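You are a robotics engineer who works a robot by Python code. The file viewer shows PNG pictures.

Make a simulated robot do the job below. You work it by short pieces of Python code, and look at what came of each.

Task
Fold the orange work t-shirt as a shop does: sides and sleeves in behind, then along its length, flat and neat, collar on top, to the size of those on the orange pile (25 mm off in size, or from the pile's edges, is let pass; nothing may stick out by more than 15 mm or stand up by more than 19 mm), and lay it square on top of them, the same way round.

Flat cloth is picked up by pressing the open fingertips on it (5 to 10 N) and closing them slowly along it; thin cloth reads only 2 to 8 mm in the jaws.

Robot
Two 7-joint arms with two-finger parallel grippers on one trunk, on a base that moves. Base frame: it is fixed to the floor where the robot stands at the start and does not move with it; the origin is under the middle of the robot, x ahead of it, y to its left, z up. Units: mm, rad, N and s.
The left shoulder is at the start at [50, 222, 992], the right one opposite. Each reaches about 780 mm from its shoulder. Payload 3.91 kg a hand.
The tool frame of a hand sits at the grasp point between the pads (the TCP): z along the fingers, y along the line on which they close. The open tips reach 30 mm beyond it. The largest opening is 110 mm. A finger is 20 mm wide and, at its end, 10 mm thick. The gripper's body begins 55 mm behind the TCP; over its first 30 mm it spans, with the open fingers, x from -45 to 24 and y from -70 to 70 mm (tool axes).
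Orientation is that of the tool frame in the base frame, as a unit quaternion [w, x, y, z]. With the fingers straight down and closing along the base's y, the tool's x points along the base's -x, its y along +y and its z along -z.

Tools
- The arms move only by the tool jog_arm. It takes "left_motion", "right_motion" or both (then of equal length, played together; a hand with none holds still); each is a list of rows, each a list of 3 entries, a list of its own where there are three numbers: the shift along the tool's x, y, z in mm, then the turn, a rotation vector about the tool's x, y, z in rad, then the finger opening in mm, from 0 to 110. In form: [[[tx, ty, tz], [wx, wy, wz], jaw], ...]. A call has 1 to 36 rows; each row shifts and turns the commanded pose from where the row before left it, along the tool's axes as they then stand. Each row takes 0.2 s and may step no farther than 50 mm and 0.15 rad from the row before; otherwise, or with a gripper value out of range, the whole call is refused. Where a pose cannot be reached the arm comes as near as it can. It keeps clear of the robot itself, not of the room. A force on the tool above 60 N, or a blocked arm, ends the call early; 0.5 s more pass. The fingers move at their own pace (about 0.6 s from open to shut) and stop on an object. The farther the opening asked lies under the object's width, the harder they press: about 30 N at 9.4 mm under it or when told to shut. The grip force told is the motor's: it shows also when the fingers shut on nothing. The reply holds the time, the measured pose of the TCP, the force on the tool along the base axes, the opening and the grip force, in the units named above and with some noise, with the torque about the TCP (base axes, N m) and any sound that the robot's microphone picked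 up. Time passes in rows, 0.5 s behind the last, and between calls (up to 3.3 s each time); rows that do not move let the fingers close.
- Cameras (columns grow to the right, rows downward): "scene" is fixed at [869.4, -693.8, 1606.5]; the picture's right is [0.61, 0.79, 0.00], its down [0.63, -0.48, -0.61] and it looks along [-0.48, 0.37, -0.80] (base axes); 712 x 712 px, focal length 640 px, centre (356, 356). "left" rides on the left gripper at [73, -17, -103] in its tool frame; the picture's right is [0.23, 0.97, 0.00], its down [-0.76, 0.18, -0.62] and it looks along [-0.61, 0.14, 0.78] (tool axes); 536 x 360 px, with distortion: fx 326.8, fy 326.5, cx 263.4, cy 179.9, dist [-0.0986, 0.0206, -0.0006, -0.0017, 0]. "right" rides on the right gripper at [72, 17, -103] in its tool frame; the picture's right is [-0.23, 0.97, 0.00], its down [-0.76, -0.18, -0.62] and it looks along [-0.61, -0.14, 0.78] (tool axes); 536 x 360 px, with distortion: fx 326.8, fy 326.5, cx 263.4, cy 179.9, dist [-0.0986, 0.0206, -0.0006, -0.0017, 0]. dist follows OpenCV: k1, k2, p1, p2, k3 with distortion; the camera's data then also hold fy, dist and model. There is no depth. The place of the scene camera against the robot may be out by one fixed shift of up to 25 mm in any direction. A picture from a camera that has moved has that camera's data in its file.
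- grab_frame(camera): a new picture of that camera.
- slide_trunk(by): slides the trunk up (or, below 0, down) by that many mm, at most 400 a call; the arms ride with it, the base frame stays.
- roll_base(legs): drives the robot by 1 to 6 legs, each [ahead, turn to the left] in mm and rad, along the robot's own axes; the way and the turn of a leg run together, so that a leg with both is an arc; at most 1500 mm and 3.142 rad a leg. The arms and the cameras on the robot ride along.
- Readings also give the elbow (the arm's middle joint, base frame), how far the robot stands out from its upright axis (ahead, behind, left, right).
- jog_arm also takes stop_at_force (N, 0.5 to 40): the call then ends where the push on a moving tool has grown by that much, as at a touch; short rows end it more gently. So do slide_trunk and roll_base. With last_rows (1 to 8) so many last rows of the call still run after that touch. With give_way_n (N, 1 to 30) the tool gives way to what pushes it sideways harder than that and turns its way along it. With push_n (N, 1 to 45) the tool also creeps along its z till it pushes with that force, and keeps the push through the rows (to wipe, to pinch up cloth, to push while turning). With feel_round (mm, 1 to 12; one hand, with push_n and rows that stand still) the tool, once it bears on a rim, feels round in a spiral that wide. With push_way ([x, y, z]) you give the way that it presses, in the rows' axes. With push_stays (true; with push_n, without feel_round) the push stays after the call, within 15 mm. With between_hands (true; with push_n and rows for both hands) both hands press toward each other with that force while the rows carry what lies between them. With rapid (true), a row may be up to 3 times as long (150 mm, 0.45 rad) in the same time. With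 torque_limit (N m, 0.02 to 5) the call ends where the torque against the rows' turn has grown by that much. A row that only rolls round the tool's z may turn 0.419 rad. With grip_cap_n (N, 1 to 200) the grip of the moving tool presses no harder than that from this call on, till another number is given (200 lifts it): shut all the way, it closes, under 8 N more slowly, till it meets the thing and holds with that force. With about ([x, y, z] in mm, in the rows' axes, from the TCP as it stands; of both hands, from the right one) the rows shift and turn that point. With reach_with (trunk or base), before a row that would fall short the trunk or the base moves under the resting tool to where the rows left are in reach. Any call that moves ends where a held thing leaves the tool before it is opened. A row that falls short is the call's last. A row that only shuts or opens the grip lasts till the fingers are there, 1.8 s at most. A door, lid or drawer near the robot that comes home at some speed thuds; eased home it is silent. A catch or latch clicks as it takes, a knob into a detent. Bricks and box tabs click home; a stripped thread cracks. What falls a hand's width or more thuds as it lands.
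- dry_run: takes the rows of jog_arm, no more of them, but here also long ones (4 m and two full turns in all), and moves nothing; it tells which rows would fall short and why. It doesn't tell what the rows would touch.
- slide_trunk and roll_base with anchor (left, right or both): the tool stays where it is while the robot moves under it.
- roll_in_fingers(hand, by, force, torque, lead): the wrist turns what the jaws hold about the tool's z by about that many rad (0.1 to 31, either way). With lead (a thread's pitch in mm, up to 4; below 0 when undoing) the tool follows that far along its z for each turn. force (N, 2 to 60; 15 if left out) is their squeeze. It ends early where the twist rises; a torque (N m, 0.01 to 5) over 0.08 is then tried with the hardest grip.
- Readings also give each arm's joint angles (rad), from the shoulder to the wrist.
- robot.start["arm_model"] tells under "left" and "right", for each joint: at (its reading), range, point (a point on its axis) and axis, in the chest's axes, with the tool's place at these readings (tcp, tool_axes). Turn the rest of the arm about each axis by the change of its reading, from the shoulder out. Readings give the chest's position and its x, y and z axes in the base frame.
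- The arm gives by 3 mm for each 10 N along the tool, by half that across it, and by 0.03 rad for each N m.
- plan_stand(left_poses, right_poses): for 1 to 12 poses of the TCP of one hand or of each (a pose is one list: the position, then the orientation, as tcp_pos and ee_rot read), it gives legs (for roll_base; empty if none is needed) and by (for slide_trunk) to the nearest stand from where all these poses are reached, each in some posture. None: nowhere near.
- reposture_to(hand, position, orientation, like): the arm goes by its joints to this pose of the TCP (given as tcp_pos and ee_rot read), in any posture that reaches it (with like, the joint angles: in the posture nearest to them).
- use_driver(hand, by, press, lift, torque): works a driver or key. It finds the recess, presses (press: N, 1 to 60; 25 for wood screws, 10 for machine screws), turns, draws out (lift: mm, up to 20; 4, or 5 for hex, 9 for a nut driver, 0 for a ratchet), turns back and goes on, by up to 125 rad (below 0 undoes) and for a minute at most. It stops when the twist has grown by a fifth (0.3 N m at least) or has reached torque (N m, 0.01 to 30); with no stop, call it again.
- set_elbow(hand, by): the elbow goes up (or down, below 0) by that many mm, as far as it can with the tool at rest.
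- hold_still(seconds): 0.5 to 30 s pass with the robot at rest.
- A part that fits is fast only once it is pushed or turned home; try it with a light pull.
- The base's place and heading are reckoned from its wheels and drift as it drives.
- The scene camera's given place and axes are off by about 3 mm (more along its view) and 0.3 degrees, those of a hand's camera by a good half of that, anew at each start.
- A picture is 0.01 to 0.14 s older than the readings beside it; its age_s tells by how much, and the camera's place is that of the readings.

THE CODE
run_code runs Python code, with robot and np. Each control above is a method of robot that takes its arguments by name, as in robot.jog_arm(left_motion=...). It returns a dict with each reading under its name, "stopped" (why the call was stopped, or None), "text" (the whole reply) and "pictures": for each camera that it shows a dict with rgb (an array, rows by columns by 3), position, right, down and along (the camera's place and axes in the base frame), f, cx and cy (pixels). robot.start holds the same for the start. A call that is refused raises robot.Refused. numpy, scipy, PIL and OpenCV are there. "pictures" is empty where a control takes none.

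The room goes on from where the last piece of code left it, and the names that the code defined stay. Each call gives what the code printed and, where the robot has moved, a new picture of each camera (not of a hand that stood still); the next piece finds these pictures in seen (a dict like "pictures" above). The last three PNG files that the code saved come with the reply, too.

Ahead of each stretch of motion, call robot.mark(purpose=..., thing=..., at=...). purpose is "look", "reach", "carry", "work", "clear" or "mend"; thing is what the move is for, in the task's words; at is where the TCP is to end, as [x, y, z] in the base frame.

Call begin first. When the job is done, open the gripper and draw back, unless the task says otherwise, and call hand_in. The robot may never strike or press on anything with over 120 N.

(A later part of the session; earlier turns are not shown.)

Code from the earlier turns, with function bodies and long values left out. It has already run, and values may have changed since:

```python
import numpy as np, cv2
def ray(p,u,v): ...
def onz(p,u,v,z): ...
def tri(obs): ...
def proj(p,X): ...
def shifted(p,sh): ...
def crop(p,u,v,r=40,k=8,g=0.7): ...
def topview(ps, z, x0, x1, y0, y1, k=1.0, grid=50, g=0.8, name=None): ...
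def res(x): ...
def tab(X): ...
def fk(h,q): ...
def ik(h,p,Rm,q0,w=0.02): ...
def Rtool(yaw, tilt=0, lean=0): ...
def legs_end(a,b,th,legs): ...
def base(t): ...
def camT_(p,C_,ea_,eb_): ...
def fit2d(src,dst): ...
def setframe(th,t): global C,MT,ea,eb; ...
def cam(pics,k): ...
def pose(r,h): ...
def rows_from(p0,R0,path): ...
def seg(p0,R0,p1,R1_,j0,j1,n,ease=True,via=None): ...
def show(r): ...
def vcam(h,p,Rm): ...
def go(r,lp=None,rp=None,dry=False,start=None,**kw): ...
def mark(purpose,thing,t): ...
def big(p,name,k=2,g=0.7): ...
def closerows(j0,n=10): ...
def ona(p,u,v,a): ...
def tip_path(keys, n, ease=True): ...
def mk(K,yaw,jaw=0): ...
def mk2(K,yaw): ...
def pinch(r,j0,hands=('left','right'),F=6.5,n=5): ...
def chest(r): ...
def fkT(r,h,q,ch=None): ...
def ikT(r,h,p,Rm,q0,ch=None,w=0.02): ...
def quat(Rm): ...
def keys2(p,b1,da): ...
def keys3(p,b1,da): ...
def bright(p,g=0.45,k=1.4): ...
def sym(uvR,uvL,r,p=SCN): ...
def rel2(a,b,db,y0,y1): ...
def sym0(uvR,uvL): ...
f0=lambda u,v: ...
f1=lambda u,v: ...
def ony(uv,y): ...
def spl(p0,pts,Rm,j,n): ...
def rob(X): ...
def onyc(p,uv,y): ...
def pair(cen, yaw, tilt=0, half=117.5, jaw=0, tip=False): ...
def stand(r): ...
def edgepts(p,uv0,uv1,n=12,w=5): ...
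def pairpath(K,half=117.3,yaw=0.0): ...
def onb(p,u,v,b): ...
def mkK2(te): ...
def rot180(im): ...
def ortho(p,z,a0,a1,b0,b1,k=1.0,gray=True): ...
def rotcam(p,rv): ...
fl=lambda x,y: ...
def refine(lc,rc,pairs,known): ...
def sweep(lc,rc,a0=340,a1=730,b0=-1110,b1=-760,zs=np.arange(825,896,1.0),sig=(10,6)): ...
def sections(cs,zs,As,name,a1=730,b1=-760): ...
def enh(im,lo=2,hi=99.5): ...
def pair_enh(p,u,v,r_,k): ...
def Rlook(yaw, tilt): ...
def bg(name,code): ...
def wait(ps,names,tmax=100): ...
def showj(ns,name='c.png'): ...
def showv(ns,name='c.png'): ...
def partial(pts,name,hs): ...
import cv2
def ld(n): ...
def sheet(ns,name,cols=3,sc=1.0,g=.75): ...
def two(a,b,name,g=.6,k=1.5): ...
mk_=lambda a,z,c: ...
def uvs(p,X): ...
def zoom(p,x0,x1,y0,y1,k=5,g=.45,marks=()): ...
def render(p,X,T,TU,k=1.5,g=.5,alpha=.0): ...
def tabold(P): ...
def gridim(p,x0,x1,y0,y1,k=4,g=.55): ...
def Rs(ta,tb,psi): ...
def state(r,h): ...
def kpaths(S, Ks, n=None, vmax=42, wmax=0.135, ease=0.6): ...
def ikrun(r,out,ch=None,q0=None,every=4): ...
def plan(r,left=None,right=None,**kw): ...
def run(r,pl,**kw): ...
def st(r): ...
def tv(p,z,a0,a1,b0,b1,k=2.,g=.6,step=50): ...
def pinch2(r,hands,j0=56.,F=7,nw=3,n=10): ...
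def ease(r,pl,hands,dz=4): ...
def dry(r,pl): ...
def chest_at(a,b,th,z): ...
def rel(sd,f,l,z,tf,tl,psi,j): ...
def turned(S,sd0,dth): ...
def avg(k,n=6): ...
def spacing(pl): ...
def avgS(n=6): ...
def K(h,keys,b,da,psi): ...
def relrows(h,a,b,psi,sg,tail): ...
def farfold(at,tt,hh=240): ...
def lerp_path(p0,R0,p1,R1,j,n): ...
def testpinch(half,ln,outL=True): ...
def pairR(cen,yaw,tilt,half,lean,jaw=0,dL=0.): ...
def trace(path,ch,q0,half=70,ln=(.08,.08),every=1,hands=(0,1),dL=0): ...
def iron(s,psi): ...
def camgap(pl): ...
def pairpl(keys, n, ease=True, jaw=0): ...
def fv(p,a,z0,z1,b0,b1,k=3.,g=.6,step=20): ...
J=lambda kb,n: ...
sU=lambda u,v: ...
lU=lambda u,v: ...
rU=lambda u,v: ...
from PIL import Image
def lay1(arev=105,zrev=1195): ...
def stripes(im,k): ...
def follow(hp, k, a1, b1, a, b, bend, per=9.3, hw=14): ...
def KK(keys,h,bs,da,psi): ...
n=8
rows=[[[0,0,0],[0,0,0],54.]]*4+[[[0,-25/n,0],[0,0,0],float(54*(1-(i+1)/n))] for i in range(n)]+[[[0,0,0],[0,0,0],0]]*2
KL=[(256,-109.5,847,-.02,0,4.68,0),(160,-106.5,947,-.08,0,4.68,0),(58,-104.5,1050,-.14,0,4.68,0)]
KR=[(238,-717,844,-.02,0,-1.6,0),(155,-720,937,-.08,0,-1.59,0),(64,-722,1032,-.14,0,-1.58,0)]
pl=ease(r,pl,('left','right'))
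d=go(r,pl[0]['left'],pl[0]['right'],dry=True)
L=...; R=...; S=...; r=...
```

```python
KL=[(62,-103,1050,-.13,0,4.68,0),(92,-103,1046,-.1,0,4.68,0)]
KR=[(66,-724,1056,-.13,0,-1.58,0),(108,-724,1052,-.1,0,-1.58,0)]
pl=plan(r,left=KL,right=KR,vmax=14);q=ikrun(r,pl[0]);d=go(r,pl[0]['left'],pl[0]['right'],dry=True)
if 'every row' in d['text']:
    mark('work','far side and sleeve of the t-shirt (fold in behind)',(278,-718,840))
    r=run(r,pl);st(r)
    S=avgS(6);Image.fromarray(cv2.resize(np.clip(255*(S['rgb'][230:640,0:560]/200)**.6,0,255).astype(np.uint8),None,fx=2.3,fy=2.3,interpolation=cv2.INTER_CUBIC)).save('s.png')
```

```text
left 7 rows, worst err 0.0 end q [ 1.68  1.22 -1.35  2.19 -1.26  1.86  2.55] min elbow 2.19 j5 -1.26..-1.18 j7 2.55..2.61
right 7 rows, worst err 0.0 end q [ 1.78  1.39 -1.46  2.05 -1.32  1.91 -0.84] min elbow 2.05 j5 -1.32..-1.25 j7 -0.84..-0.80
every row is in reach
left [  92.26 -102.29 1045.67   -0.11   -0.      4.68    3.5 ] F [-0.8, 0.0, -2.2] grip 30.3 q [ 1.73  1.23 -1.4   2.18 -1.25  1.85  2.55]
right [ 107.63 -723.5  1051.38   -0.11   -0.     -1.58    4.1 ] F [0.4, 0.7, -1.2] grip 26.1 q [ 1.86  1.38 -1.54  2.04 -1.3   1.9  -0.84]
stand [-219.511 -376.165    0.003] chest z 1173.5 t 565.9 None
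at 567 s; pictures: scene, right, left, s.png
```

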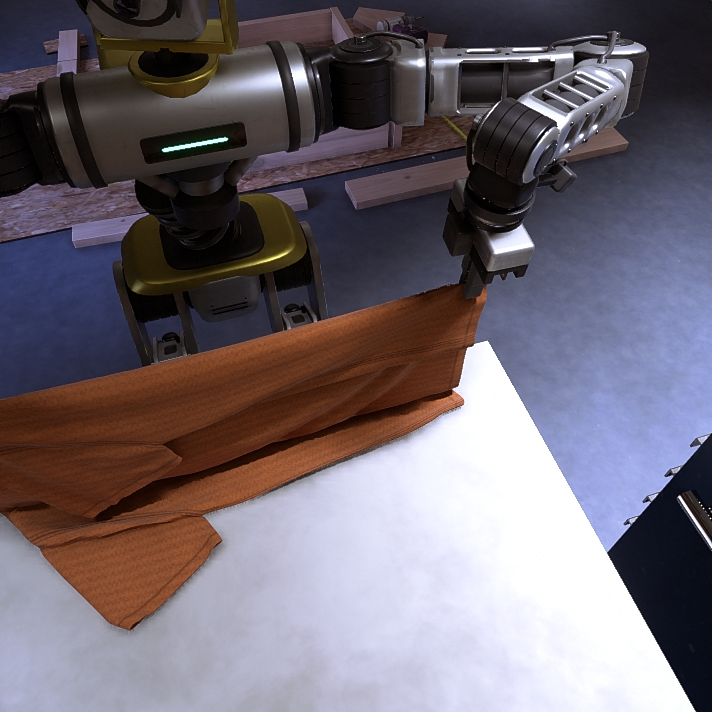

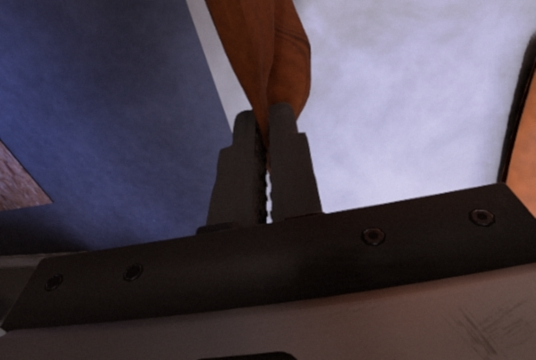

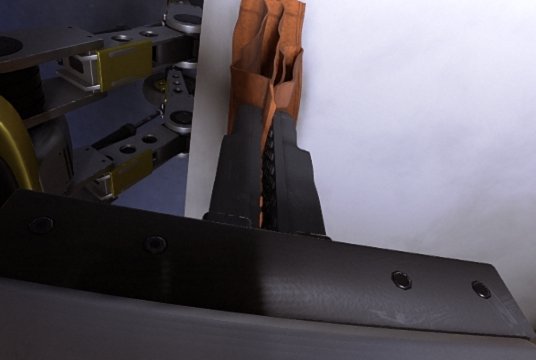

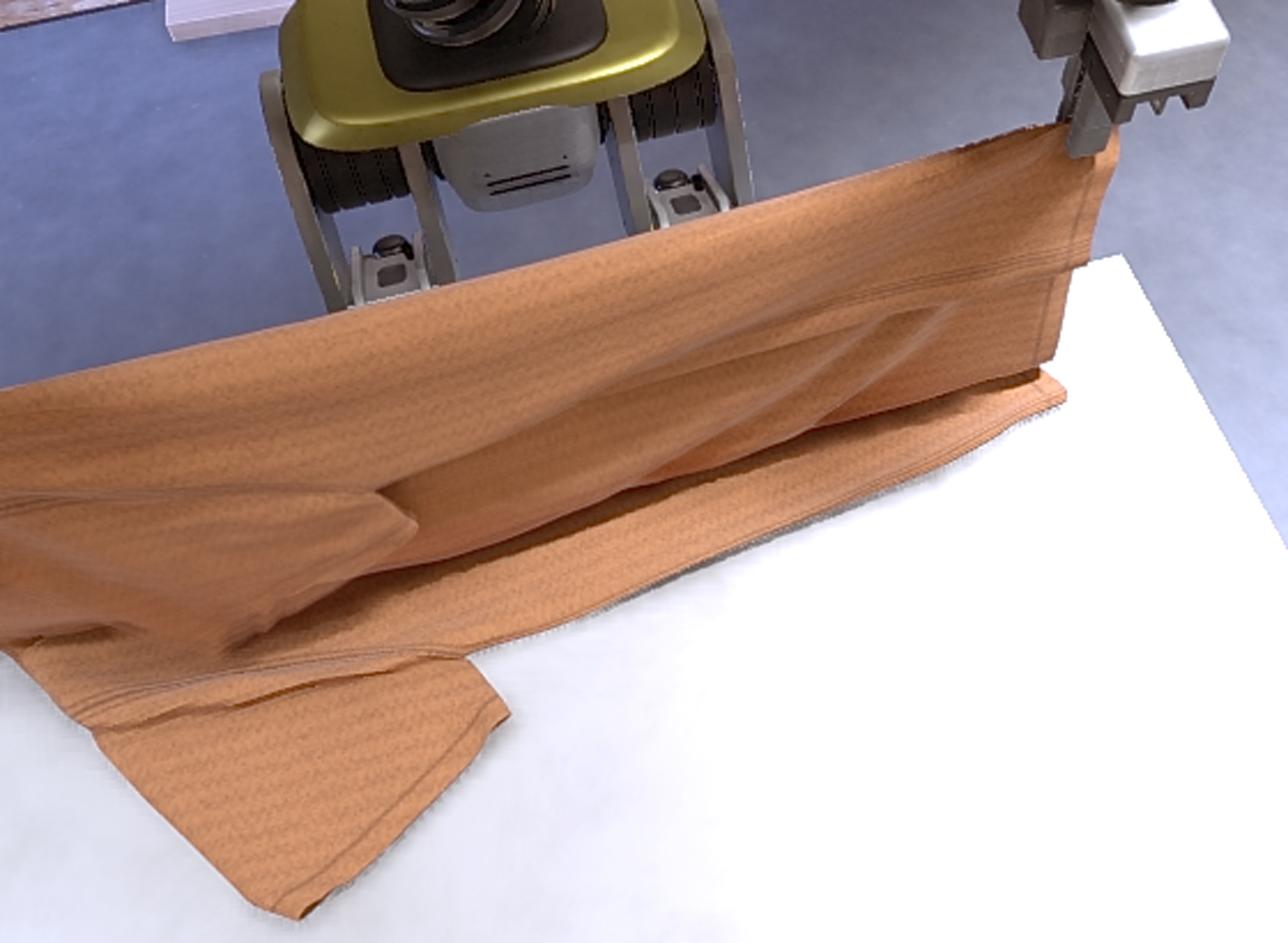

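```python
KL=[(64,-103,1050,-.14,0,4.68,0),(44,-103,1046,-.17,0,4.68,0)]
KR=[(60,-724,1058,-.14,0,-1.58,0),(26,-724,1044,-.19,0,-1.58,0)]
pl=plan(r,left=KL,right=KR,vmax=16);q=ikrun(r,pl[0]);d=go(r,pl[0]['left'],pl[0]['right'],dry=True)
if 'every row' in d['text']:
    r=run(r,pl);st(r)
    S=avgS(6);Image.fromarray(cv2.resize(np.clip(255*(S['rgb'][230:640,0:560]/200)**.6,0,255).astype(np.uint8),None,fx=2.3,fy=2.3,interpolation=cv2.INTER_CUBIC)).save('s.png')
```

```text
left 7 rows, worst err 0.0 end q [ 1.74  1.3  -1.39  2.31 -1.14  1.88  2.62] min elbow 2.19 j5 -1.24..-1.14 j7 2.55..2.62
right 7 rows, worst err 0.0 end q [ 1.88  1.58 -1.53  2.28 -1.2   1.97 -0.78] min elbow 2.07 j5 -1.29..-1.20 j7 -0.83..-0.78
every row is in reach
left [  43.78 -103.28 1045.72   -0.17    0.      4.68    3.5 ] F [-1.0, 0.7, -0.4] grip 30.1 q [ 1.73  1.3  -1.38  2.31 -1.15  1.88  2.62]
right [  26.71 -724.66 1043.51   -0.18    0.     -1.58    4.1 ] F [2.0, -0.1, -1.1] grip 26.9 q [ 1.85  1.58 -1.5   2.28 -1.2   1.97 -0.79]
stand [-219.417 -376.133    0.003] chest z 1173.5 t 570.0 None
at 571 s; pictures: scene, right, left, s.png
```

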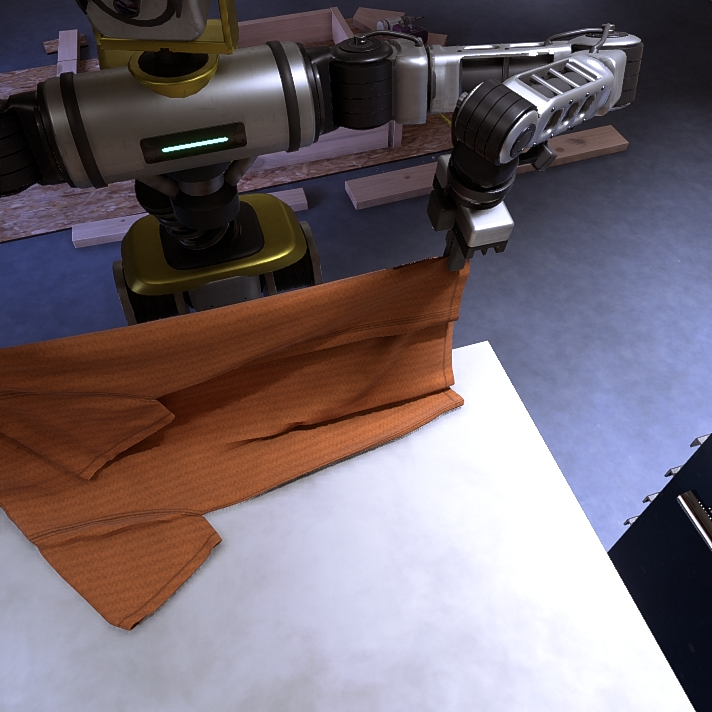

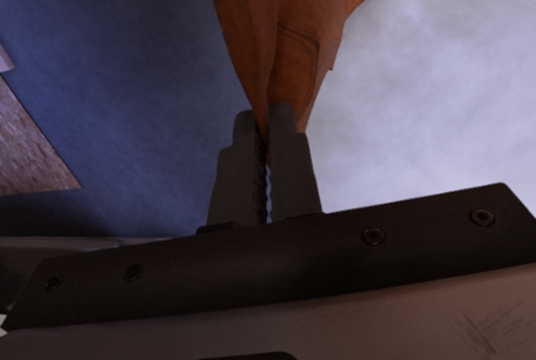

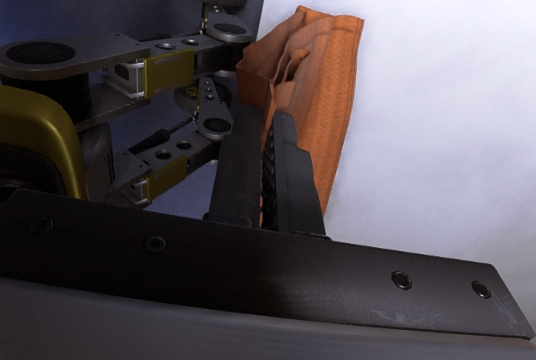

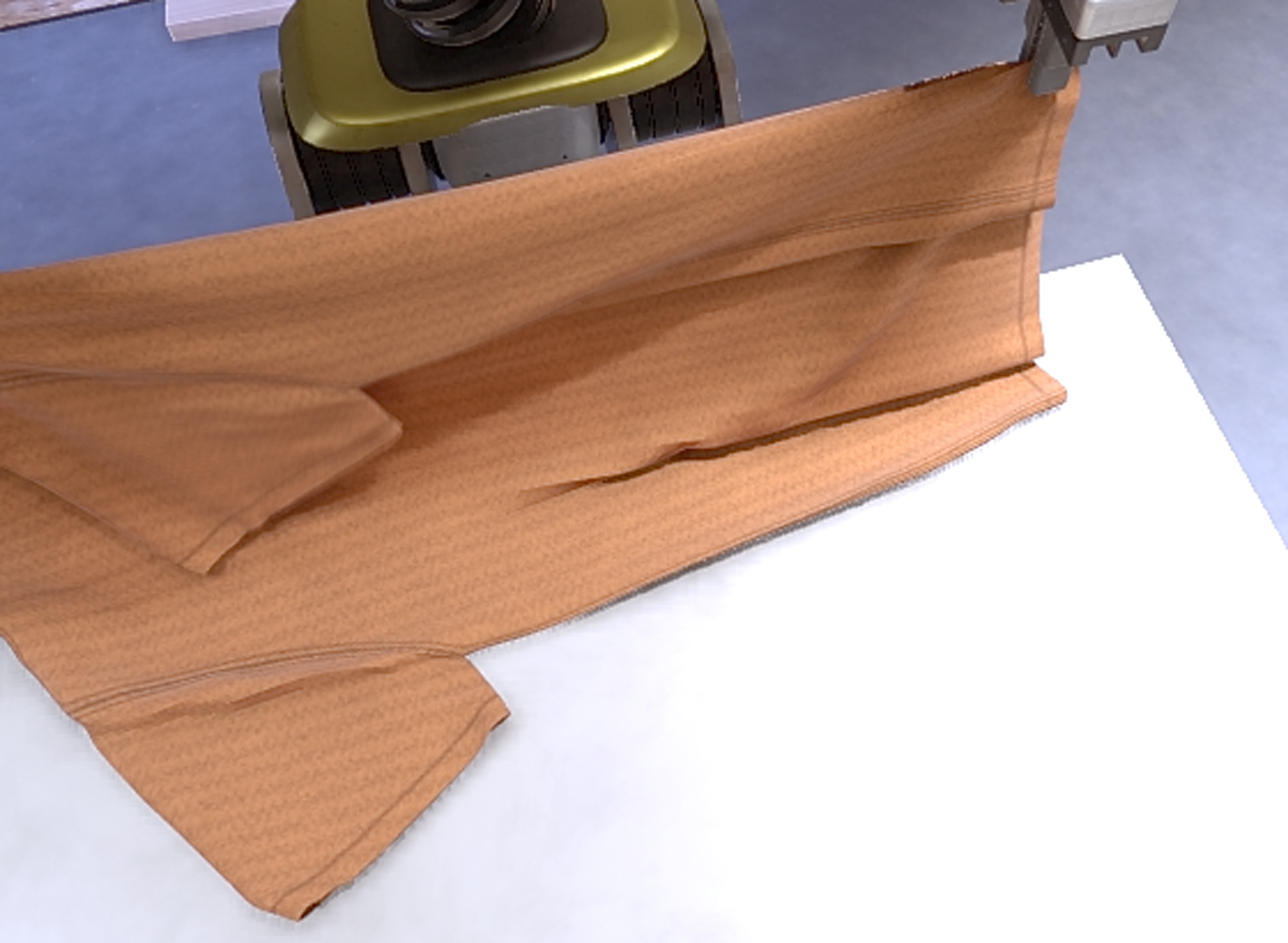

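```python
kr=[(42,226,-.16),(62,208,-.12),(110,162,-.07),(165,108,-.08),(213,62,-.15),(245,30,-.24),(268,9,-.3)]
kl=[(58,232,-.15),(80,211,-.11),(128,164,-.07),(184,109,-.08),(233,62,-.15),(266,30,-.24),(289,9,-.3)]
KL=KK(kl,'l',[-103,-103,-103.5,-104,-106,-108,-110],0,4.68);KR=KK(kr,'r',[-724,-724,-723.5,-723,-721,-719,-717],0,-1.59)
pl=plan(r,left=KL,right=KR,vmax=20);q=ikrun(r,pl[0]);d=go(r,pl[0]['left'],pl[0]['right'],dry=True)
if 'every row' in d['text']:
    r=run(r,pl);st(r)
    S=avgS(8);Image.fromarray(tv(S,808,-20,400,-760,0,k=1.7,g=.8)).save('s.png')
    L=avg('left',3);R=avg('right',3)
    Image.fromarray(np.vstack([cv2.resize(np.clip(255*(X['rgb']/170)**.6,0,255).astype(np.uint8),None,fx=1.8,fy=1.8,interpolation=cv2.INTER_CUBIC) for X in(L,R)])).save('s2.png')
```

```text
left 23 rows, worst err 0.0 end q [ 1.31  0.5  -1.62  0.86 -1.53  1.57  1.89] min elbow 0.86 j5 -1.61..-1.17 j7 1.89..2.61
right 23 rows, worst err 0.0 end q [ 1.36  0.69 -1.75  0.96 -1.44  1.51 -1.29] min elbow 0.96 j5 -1.57..-1.23 j7 -1.29..-0.79
every row is in reach
left [ 288.6  -111.07  810.82   -0.3     0.      4.68    3.5 ] F [-1.2, 1.0, 0.7] grip 30.0 q [ 1.31  0.49 -1.62  0.86 -1.53  1.57  1.9 ]
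right [ 267.31 -717.26  811.3    -0.3    -0.     -1.59    4.1 ] F [-1.0, -0.3, -0.6] grip 26.2 q [ 1.36  0.7  -1.75  0.97 -1.44  1.5  -1.28]
stand [-219.511 -376.165    0.003] chest z 1174.4 t 576.2 None
at 576 s; pictures: scene, right, left, s.png, s2.png
```

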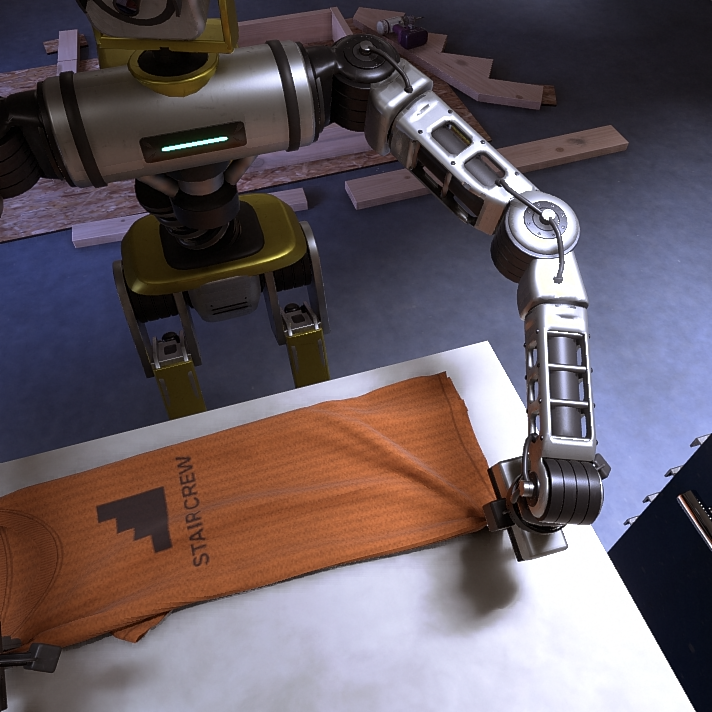

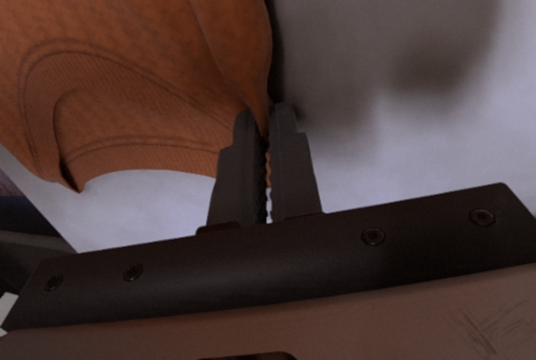

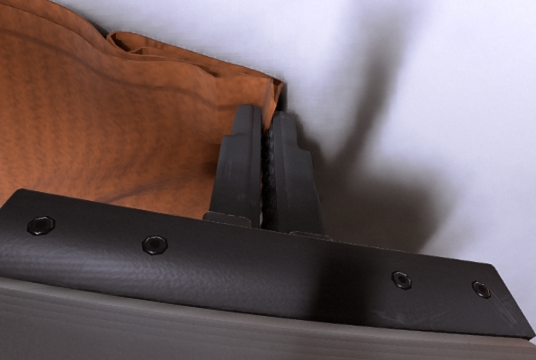

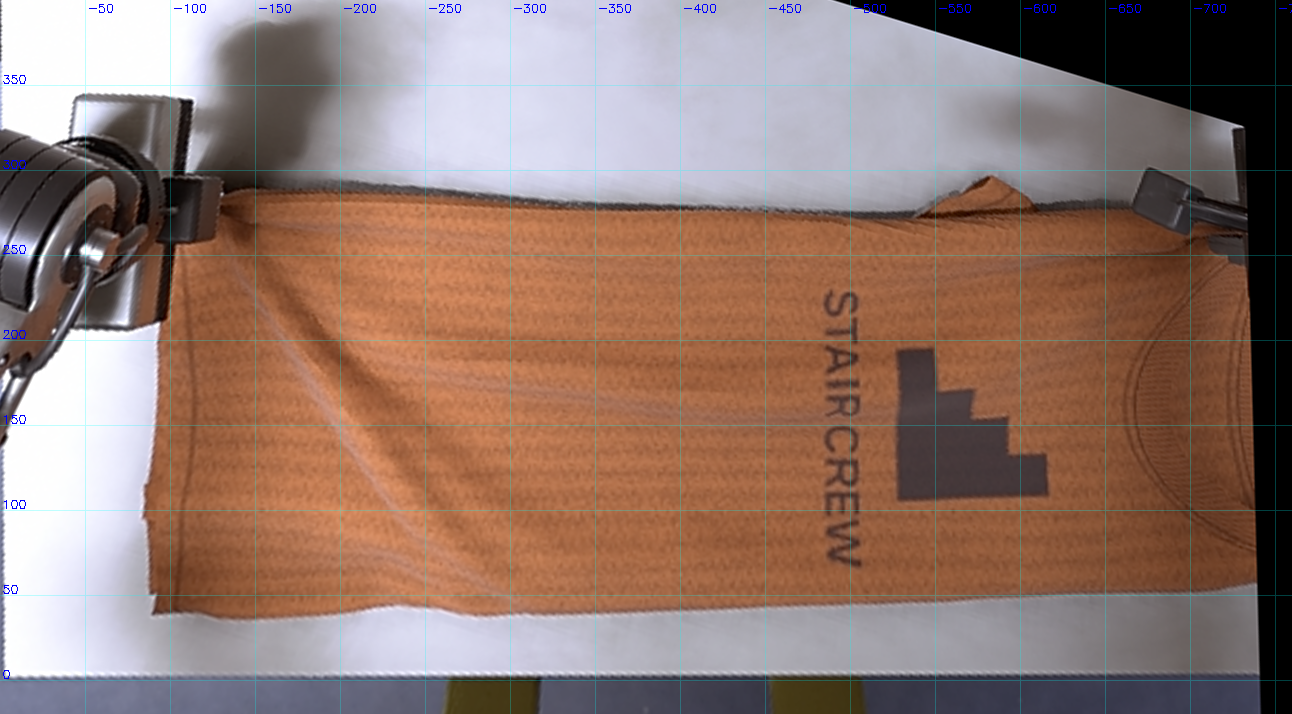

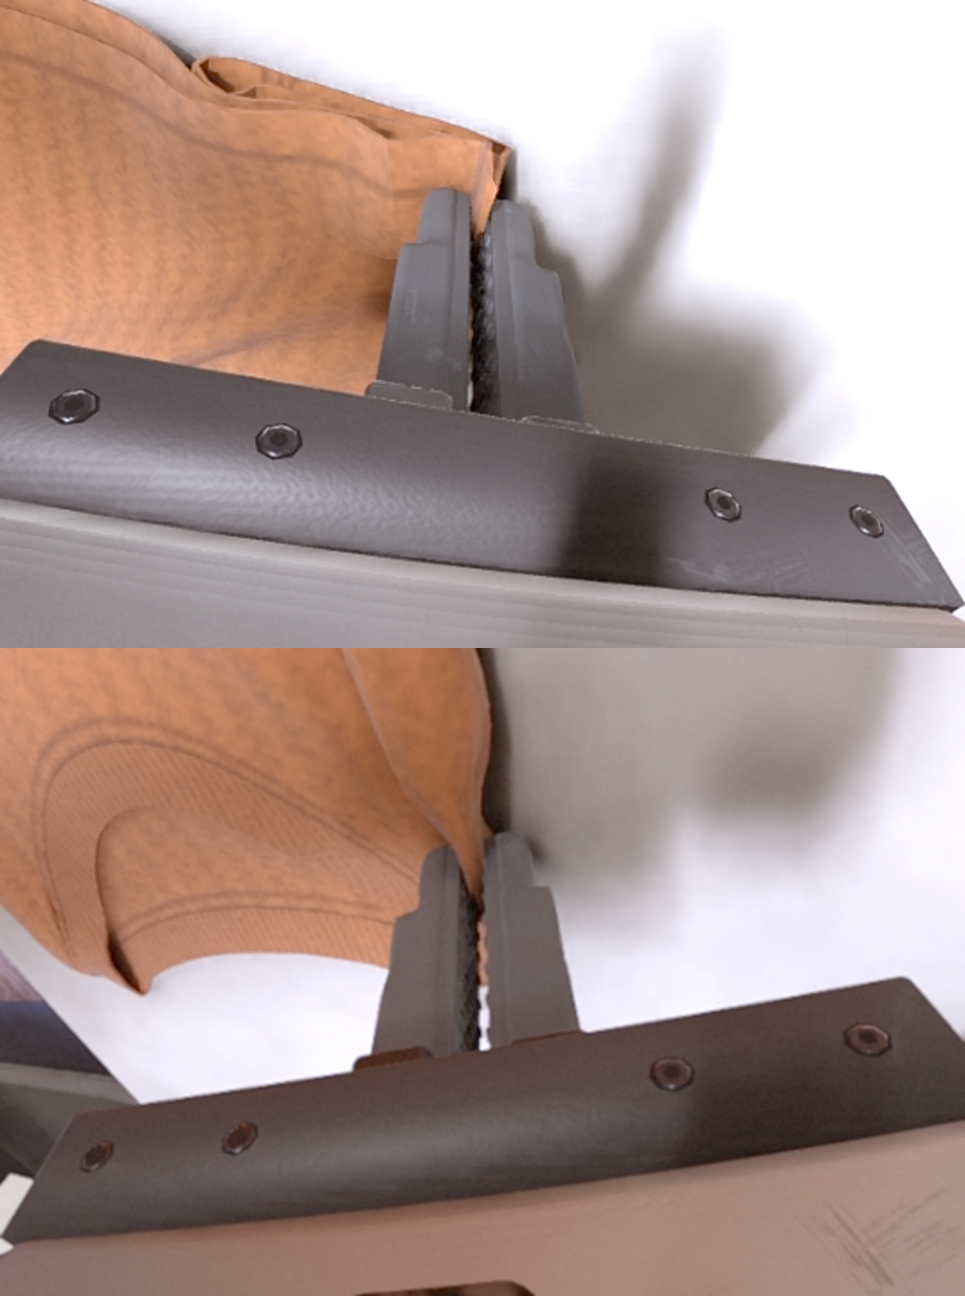

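```python
KL=[(296,-105,818,-.28,0,4.68,0),(309,-105,813,-.27,0,4.68,0)]
KR=[(274,-723,818,-.3,0,-1.59,0),(286,-723,813,-.3,0,-1.59,0)]
pl=plan(r,left=KL,right=KR,vmax=7);q=ikrun(r,pl[0]);d=go(r,pl[0]['left'],pl[0]['right'],dry=True)
if 'every row' in d['text']:
    r=run(r,pl);st(r)
    S=avgS(8);Image.fromarray(tv(S,808,-20,400,-760,0,k=1.7,g=.8)).save('s.png')
    L=avg('left',3);R=avg('right',3)
    Image.fromarray(np.vstack([cv2.resize(np.clip(255*(X['rgb']/170)**.6,0,255).astype(np.uint8),None,fx=1.8,fy=1.8,interpolation=cv2.INTER_CUBIC) for X in(L,R)])).save('s2.png')
```

```text
left 5 rows, worst err 0.0 end q [ 1.32  0.44 -1.62  0.72 -1.53  1.56  1.82] min elbow 0.72 j5 -1.53..-1.53 j7 1.82..1.90
right 5 rows, worst err 0.0 end q [ 1.35  0.61 -1.74  0.79 -1.43  1.53 -1.38] min elbow 0.79 j5 -1.44..-1.43 j7 -1.38..-1.29
every row is in reach
left [ 308.87 -104.58  812.85   -0.28   -0.      4.68    3.5 ] F [-1.2, 1.0, -1.2] grip 30.0 q [ 1.32  0.43 -1.61  0.7  -1.53  1.56  1.8 ]
right [ 286.52 -723.53  812.86   -0.3     0.     -1.59    4.1 ] F [-0.6, 0.4, -0.9] grip 25.9 q [ 1.35  0.61 -1.74  0.78 -1.43  1.53 -1.38]
stand [-219.417 -376.133    0.003] chest z 1174.3 t 577.6 None
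at 578 s; pictures: scene, right, left, s.png, s2.png
```

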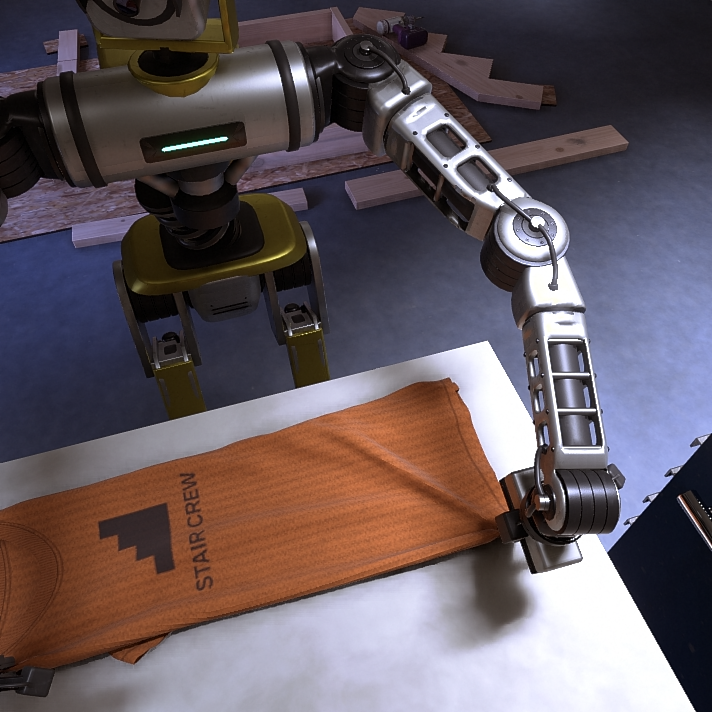

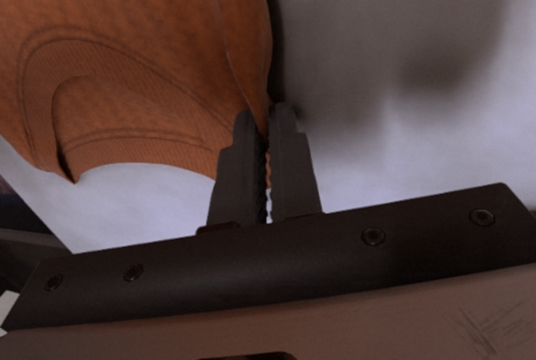

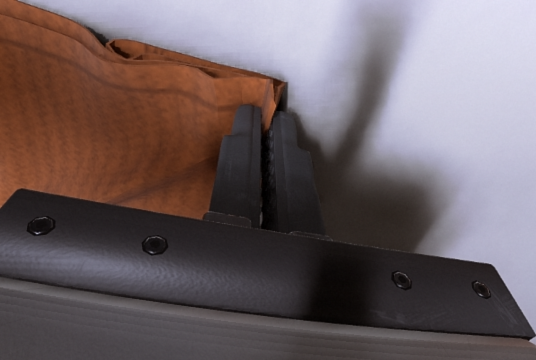

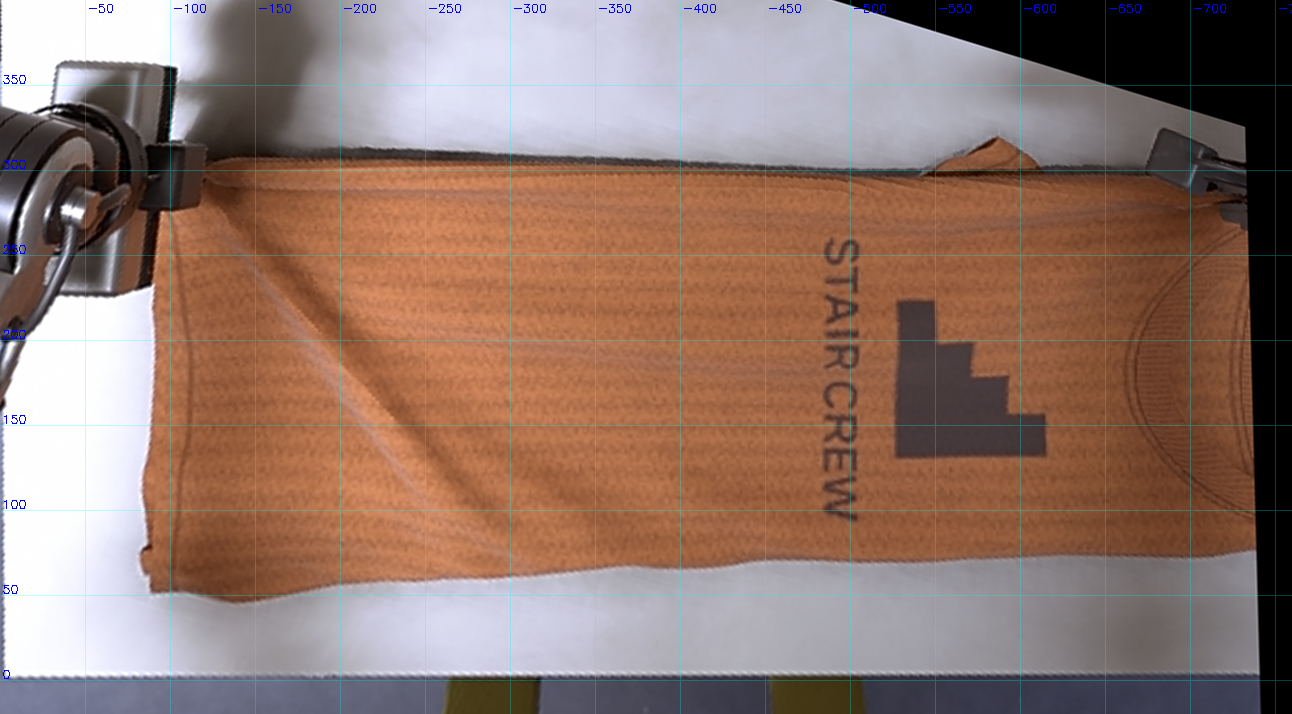

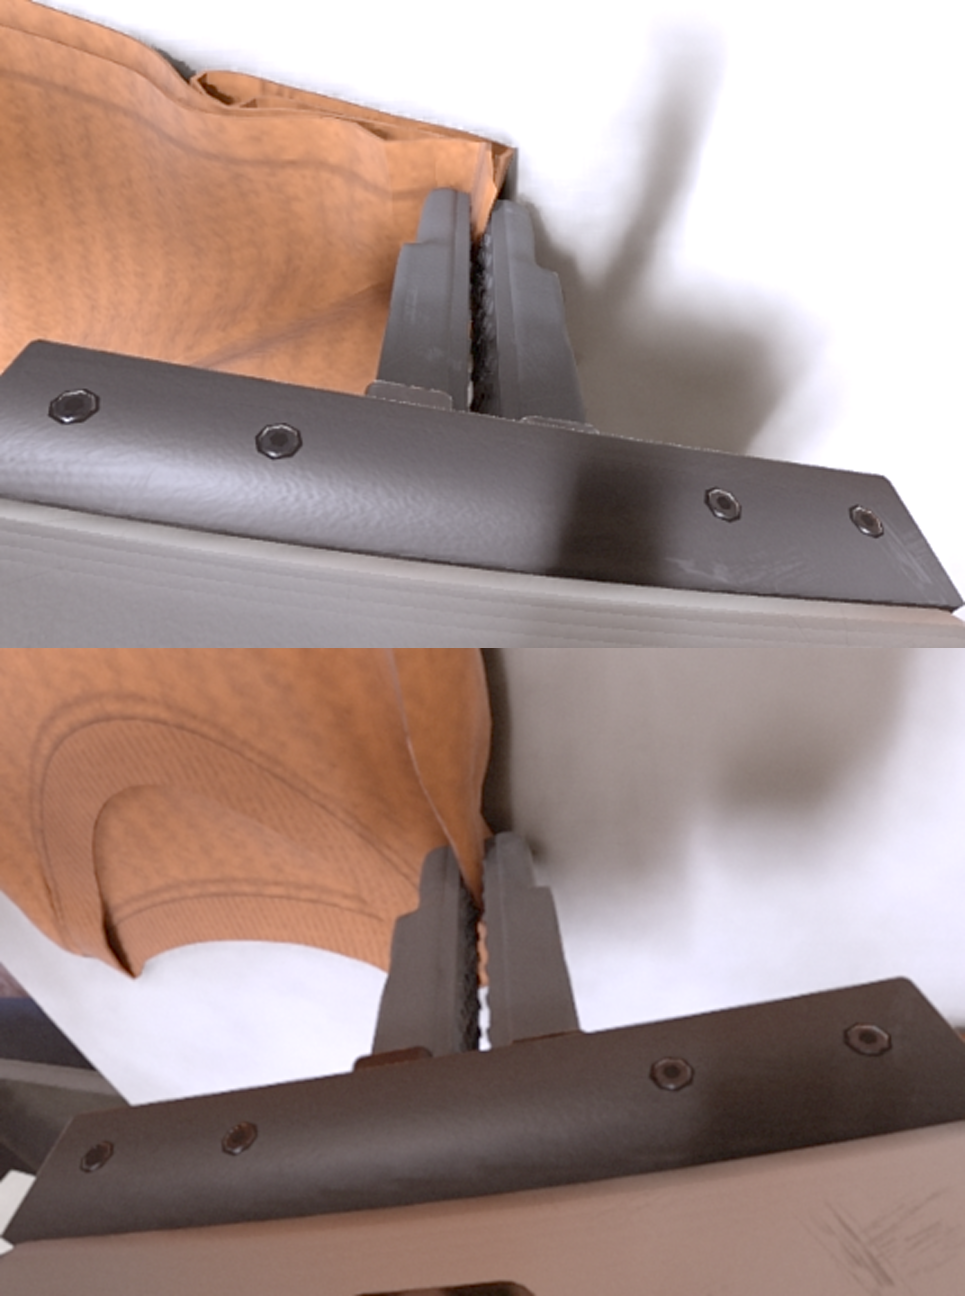

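```python
sl=state(r,'left');sr=state(r,'right')
def relfar(s,psi):
    K_=[(0,10,-.29,14),(2,10,-.27,26),(5,11,-.22,38),(9,15,-.17,50),(9,27,-.1,56)]
    out=[]
    for d,hh,t,j in K_:
        R_=Rs(t,0,psi);out.append((np.array([s[0]+d,s[1],802+hh])-30*R_[:,2],R_,float(j)))
    return out,np.array([s[0]+9,s[1],829,-.1,0,psi,56.])
ol,el=relfar(sl,4.68);orr,er=relfar(sr,-1.59)
KL=[(312,-110,875,-.03,0,4.6,58),(285,-200,925,-.03,0,4.0,62),(262,-290,935,-.05,0,3.5,63)]
KR=[(290,-722,880,-.03,0,-1.62,58),(240,-715,930,0,0,-1.85,62),(185,-690,950,.03,0,-2.2,63)]
o=kpaths({'left':el,'right':er},{'left':KL,'right':KR},vmax=36,ease=.4)
pl=({'left':ol+o['left'],'right':orr+o['right']},{'left':KL,'right':KR})
q=ikrun(r,pl[0]);d=go(r,pl[0]['left'],pl[0]['right'],dry=True)
if 'every row' in d['text']:
    mark('reach','orange t-shirt (crease of the length fold)',(125,-410,835))
    r=run(r,pl);st(r)
    S=avgS(12);Image.fromarray(tv(S,810,0,400,-760,-40,k=1.8,g=.8)).save('s.png')
    R=avg('right');Image.fromarray(tv(R,810,20,340,-800,-560,k=3,g=.55,step=20)).save('s3.png')
```

```text
left 18 rows, worst err 0.0 end q [ 1.52  0.41 -1.57  1.45 -1.57  1.58  1.39] min elbow 0.67 j5 -1.63..-1.53 j7 1.39..2.01
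right 18 rows, worst err 0.0 end q [ 1.64  1.22 -1.67  1.96 -1.58  1.51 -0.19] min elbow 0.81 j5 -1.58..-1.44 j7 -1.37..-0.19
every row is in reach
left [ 261.86 -290.28  934.83   -0.04    0.      3.5    62.9 ] F [0.2, 1.7, -0.4] grip 0.0 q [ 1.54  0.41 -1.59  1.46 -1.56  1.56  1.4 ]
right [ 185.01 -690.73  950.12    0.03   -0.     -2.2    62.1 ] F [-0.2, -1.4, -0.4] grip 0.1 q [ 1.67  1.22 -1.69  1.96 -1.57  1.51 -0.2 ]
stand [-219.417 -376.133    0.003] chest z 1172.1 t 581.9 None
at 582 s; pictures: scene, right, left, s.png, s3.png
```

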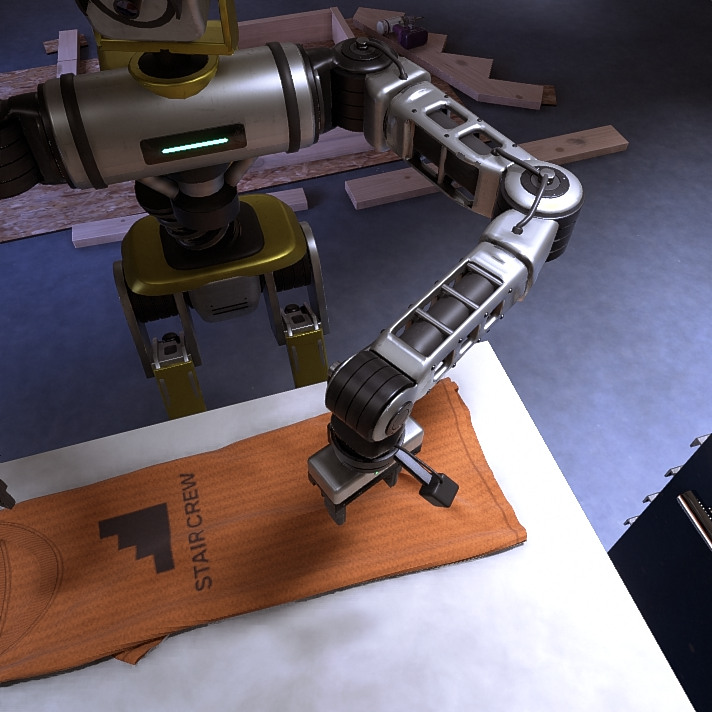

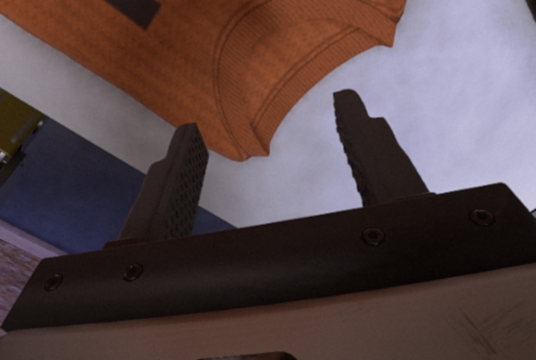

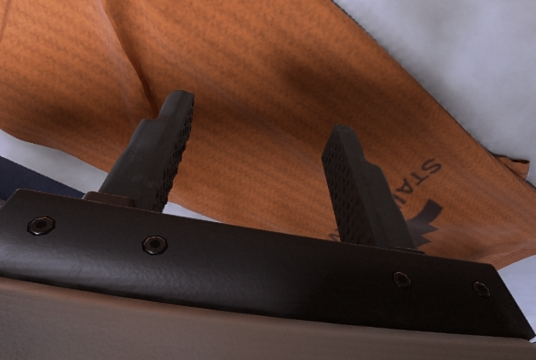

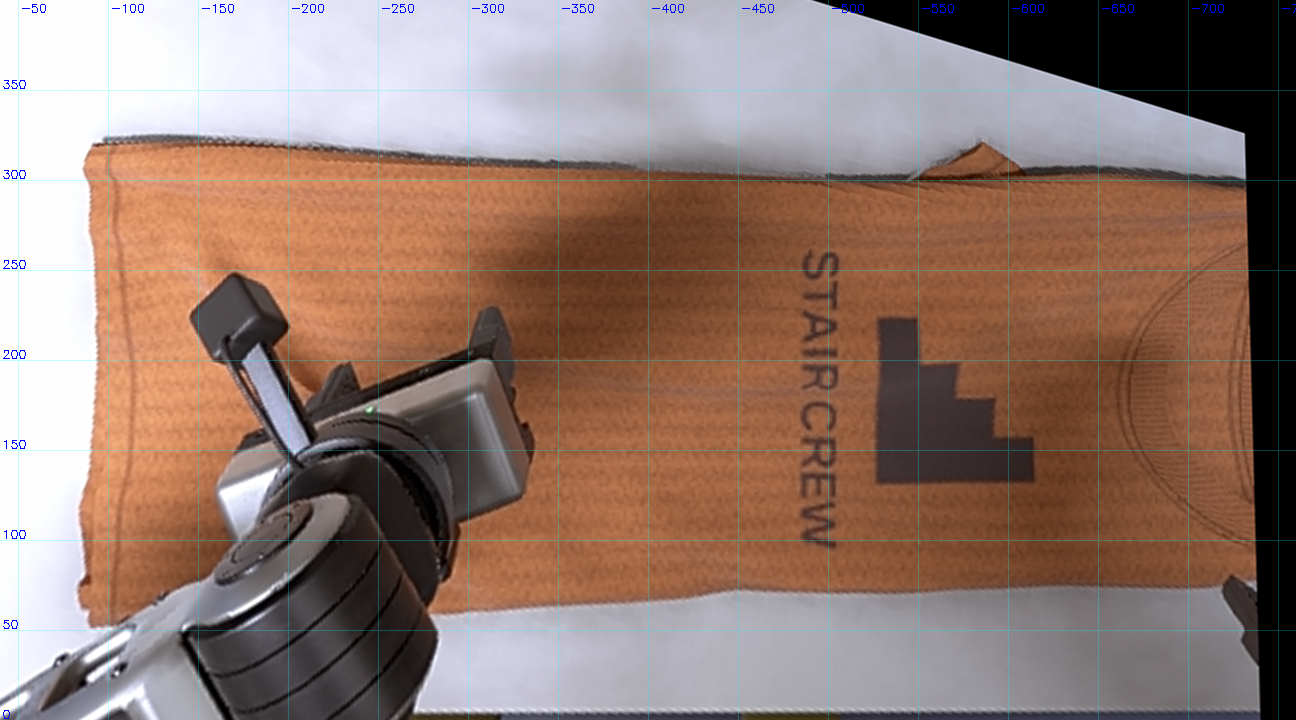

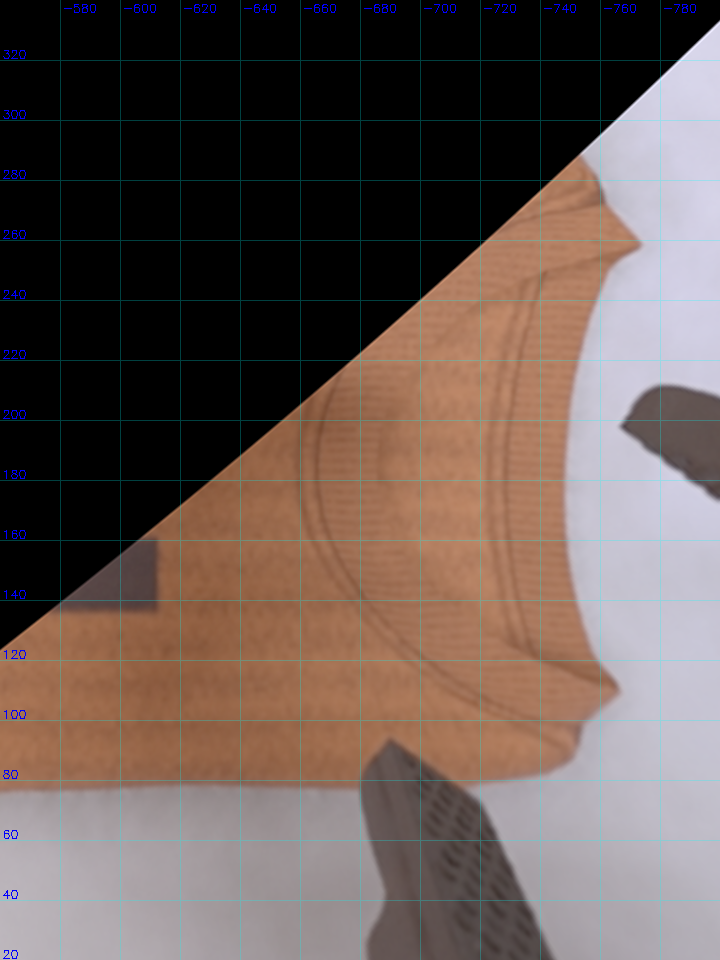

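```python
ln=.11;BCr=-413
KL=[(256,-372,908,-.09,0,3.22,63),(249,BCr,868,-ln,0,np.pi,63),(249,BCr,818,-ln,0,np.pi,63)]
KR=[(124,-520,912,.09,0,-2.9,63),(123,BCr-4,868,ln,0,-np.pi,63),(123,BCr,818,ln,0,-np.pi,63)]
pl=plan(r,left=KL,right=KR,vmax=32);print(camgap(pl));q=ikrun(r,pl[0]);d=go(r,pl[0]['left'],pl[0]['right'],dry=True)
if min(camgap(pl))>6 and 'every row' in d['text']:
    mark('reach','orange t-shirt (crease of the length fold)',(120,-413,840))
    r=run(r,pl);st(r)
    S=avgS(6);Image.fromarray(tv(S,810,0,400,-760,-40,k=1.8,g=.8)).save('s.png')
    L=avg('left',3);R=avg('right',3)
    Image.fromarray(np.vstack([cv2.resize(np.clip(255*(X['rgb']/170)**.6,0,255).astype(np.uint8),None,fx=1.8,fy=1.8,interpolation=cv2.INTER_CUBIC) for X in(L,R)])).save('s2.png')
```

```text
[226, 215, 201, 184, 166, 146, 124, 101, 77, 52, 23, 11, 8, 8, 8, 8, 8, 8]
left 18 rows, worst err 0.0 end q [ 1.33 -0.02 -1.68  1.01 -1.62  1.42  1.03] min elbow 1.01 j5 -1.62..-1.55 j7 1.03..1.38
right 18 rows, worst err 0.0 end q [ 1.34  0.4  -1.82  1.99 -2.02  1.37  1.68] min elbow 1.99 j5 -2.02..-1.58 j7 -0.13..1.69
every row is in reach
left [ 248.45 -413.25  818.98   -0.11   -0.      3.14   62.9 ] F [-0.5, -0.9, 0.4] grip 0.1 q [ 1.33 -0.02 -1.68  1.01 -1.62  1.41  1.03]
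right [ 121.39 -412.61  818.05    0.1     0.     -3.14   62.1 ] F [-1.0, 0.2, -0.6] grip 0.1 q [ 1.35  0.39 -1.83  1.98 -2.    1.35  1.68]
stand [-219.417 -376.133    0.003] chest z 1173.7 t 585.9 None
at 586 s; pictures: scene, right, left, s.png, s2.png
```

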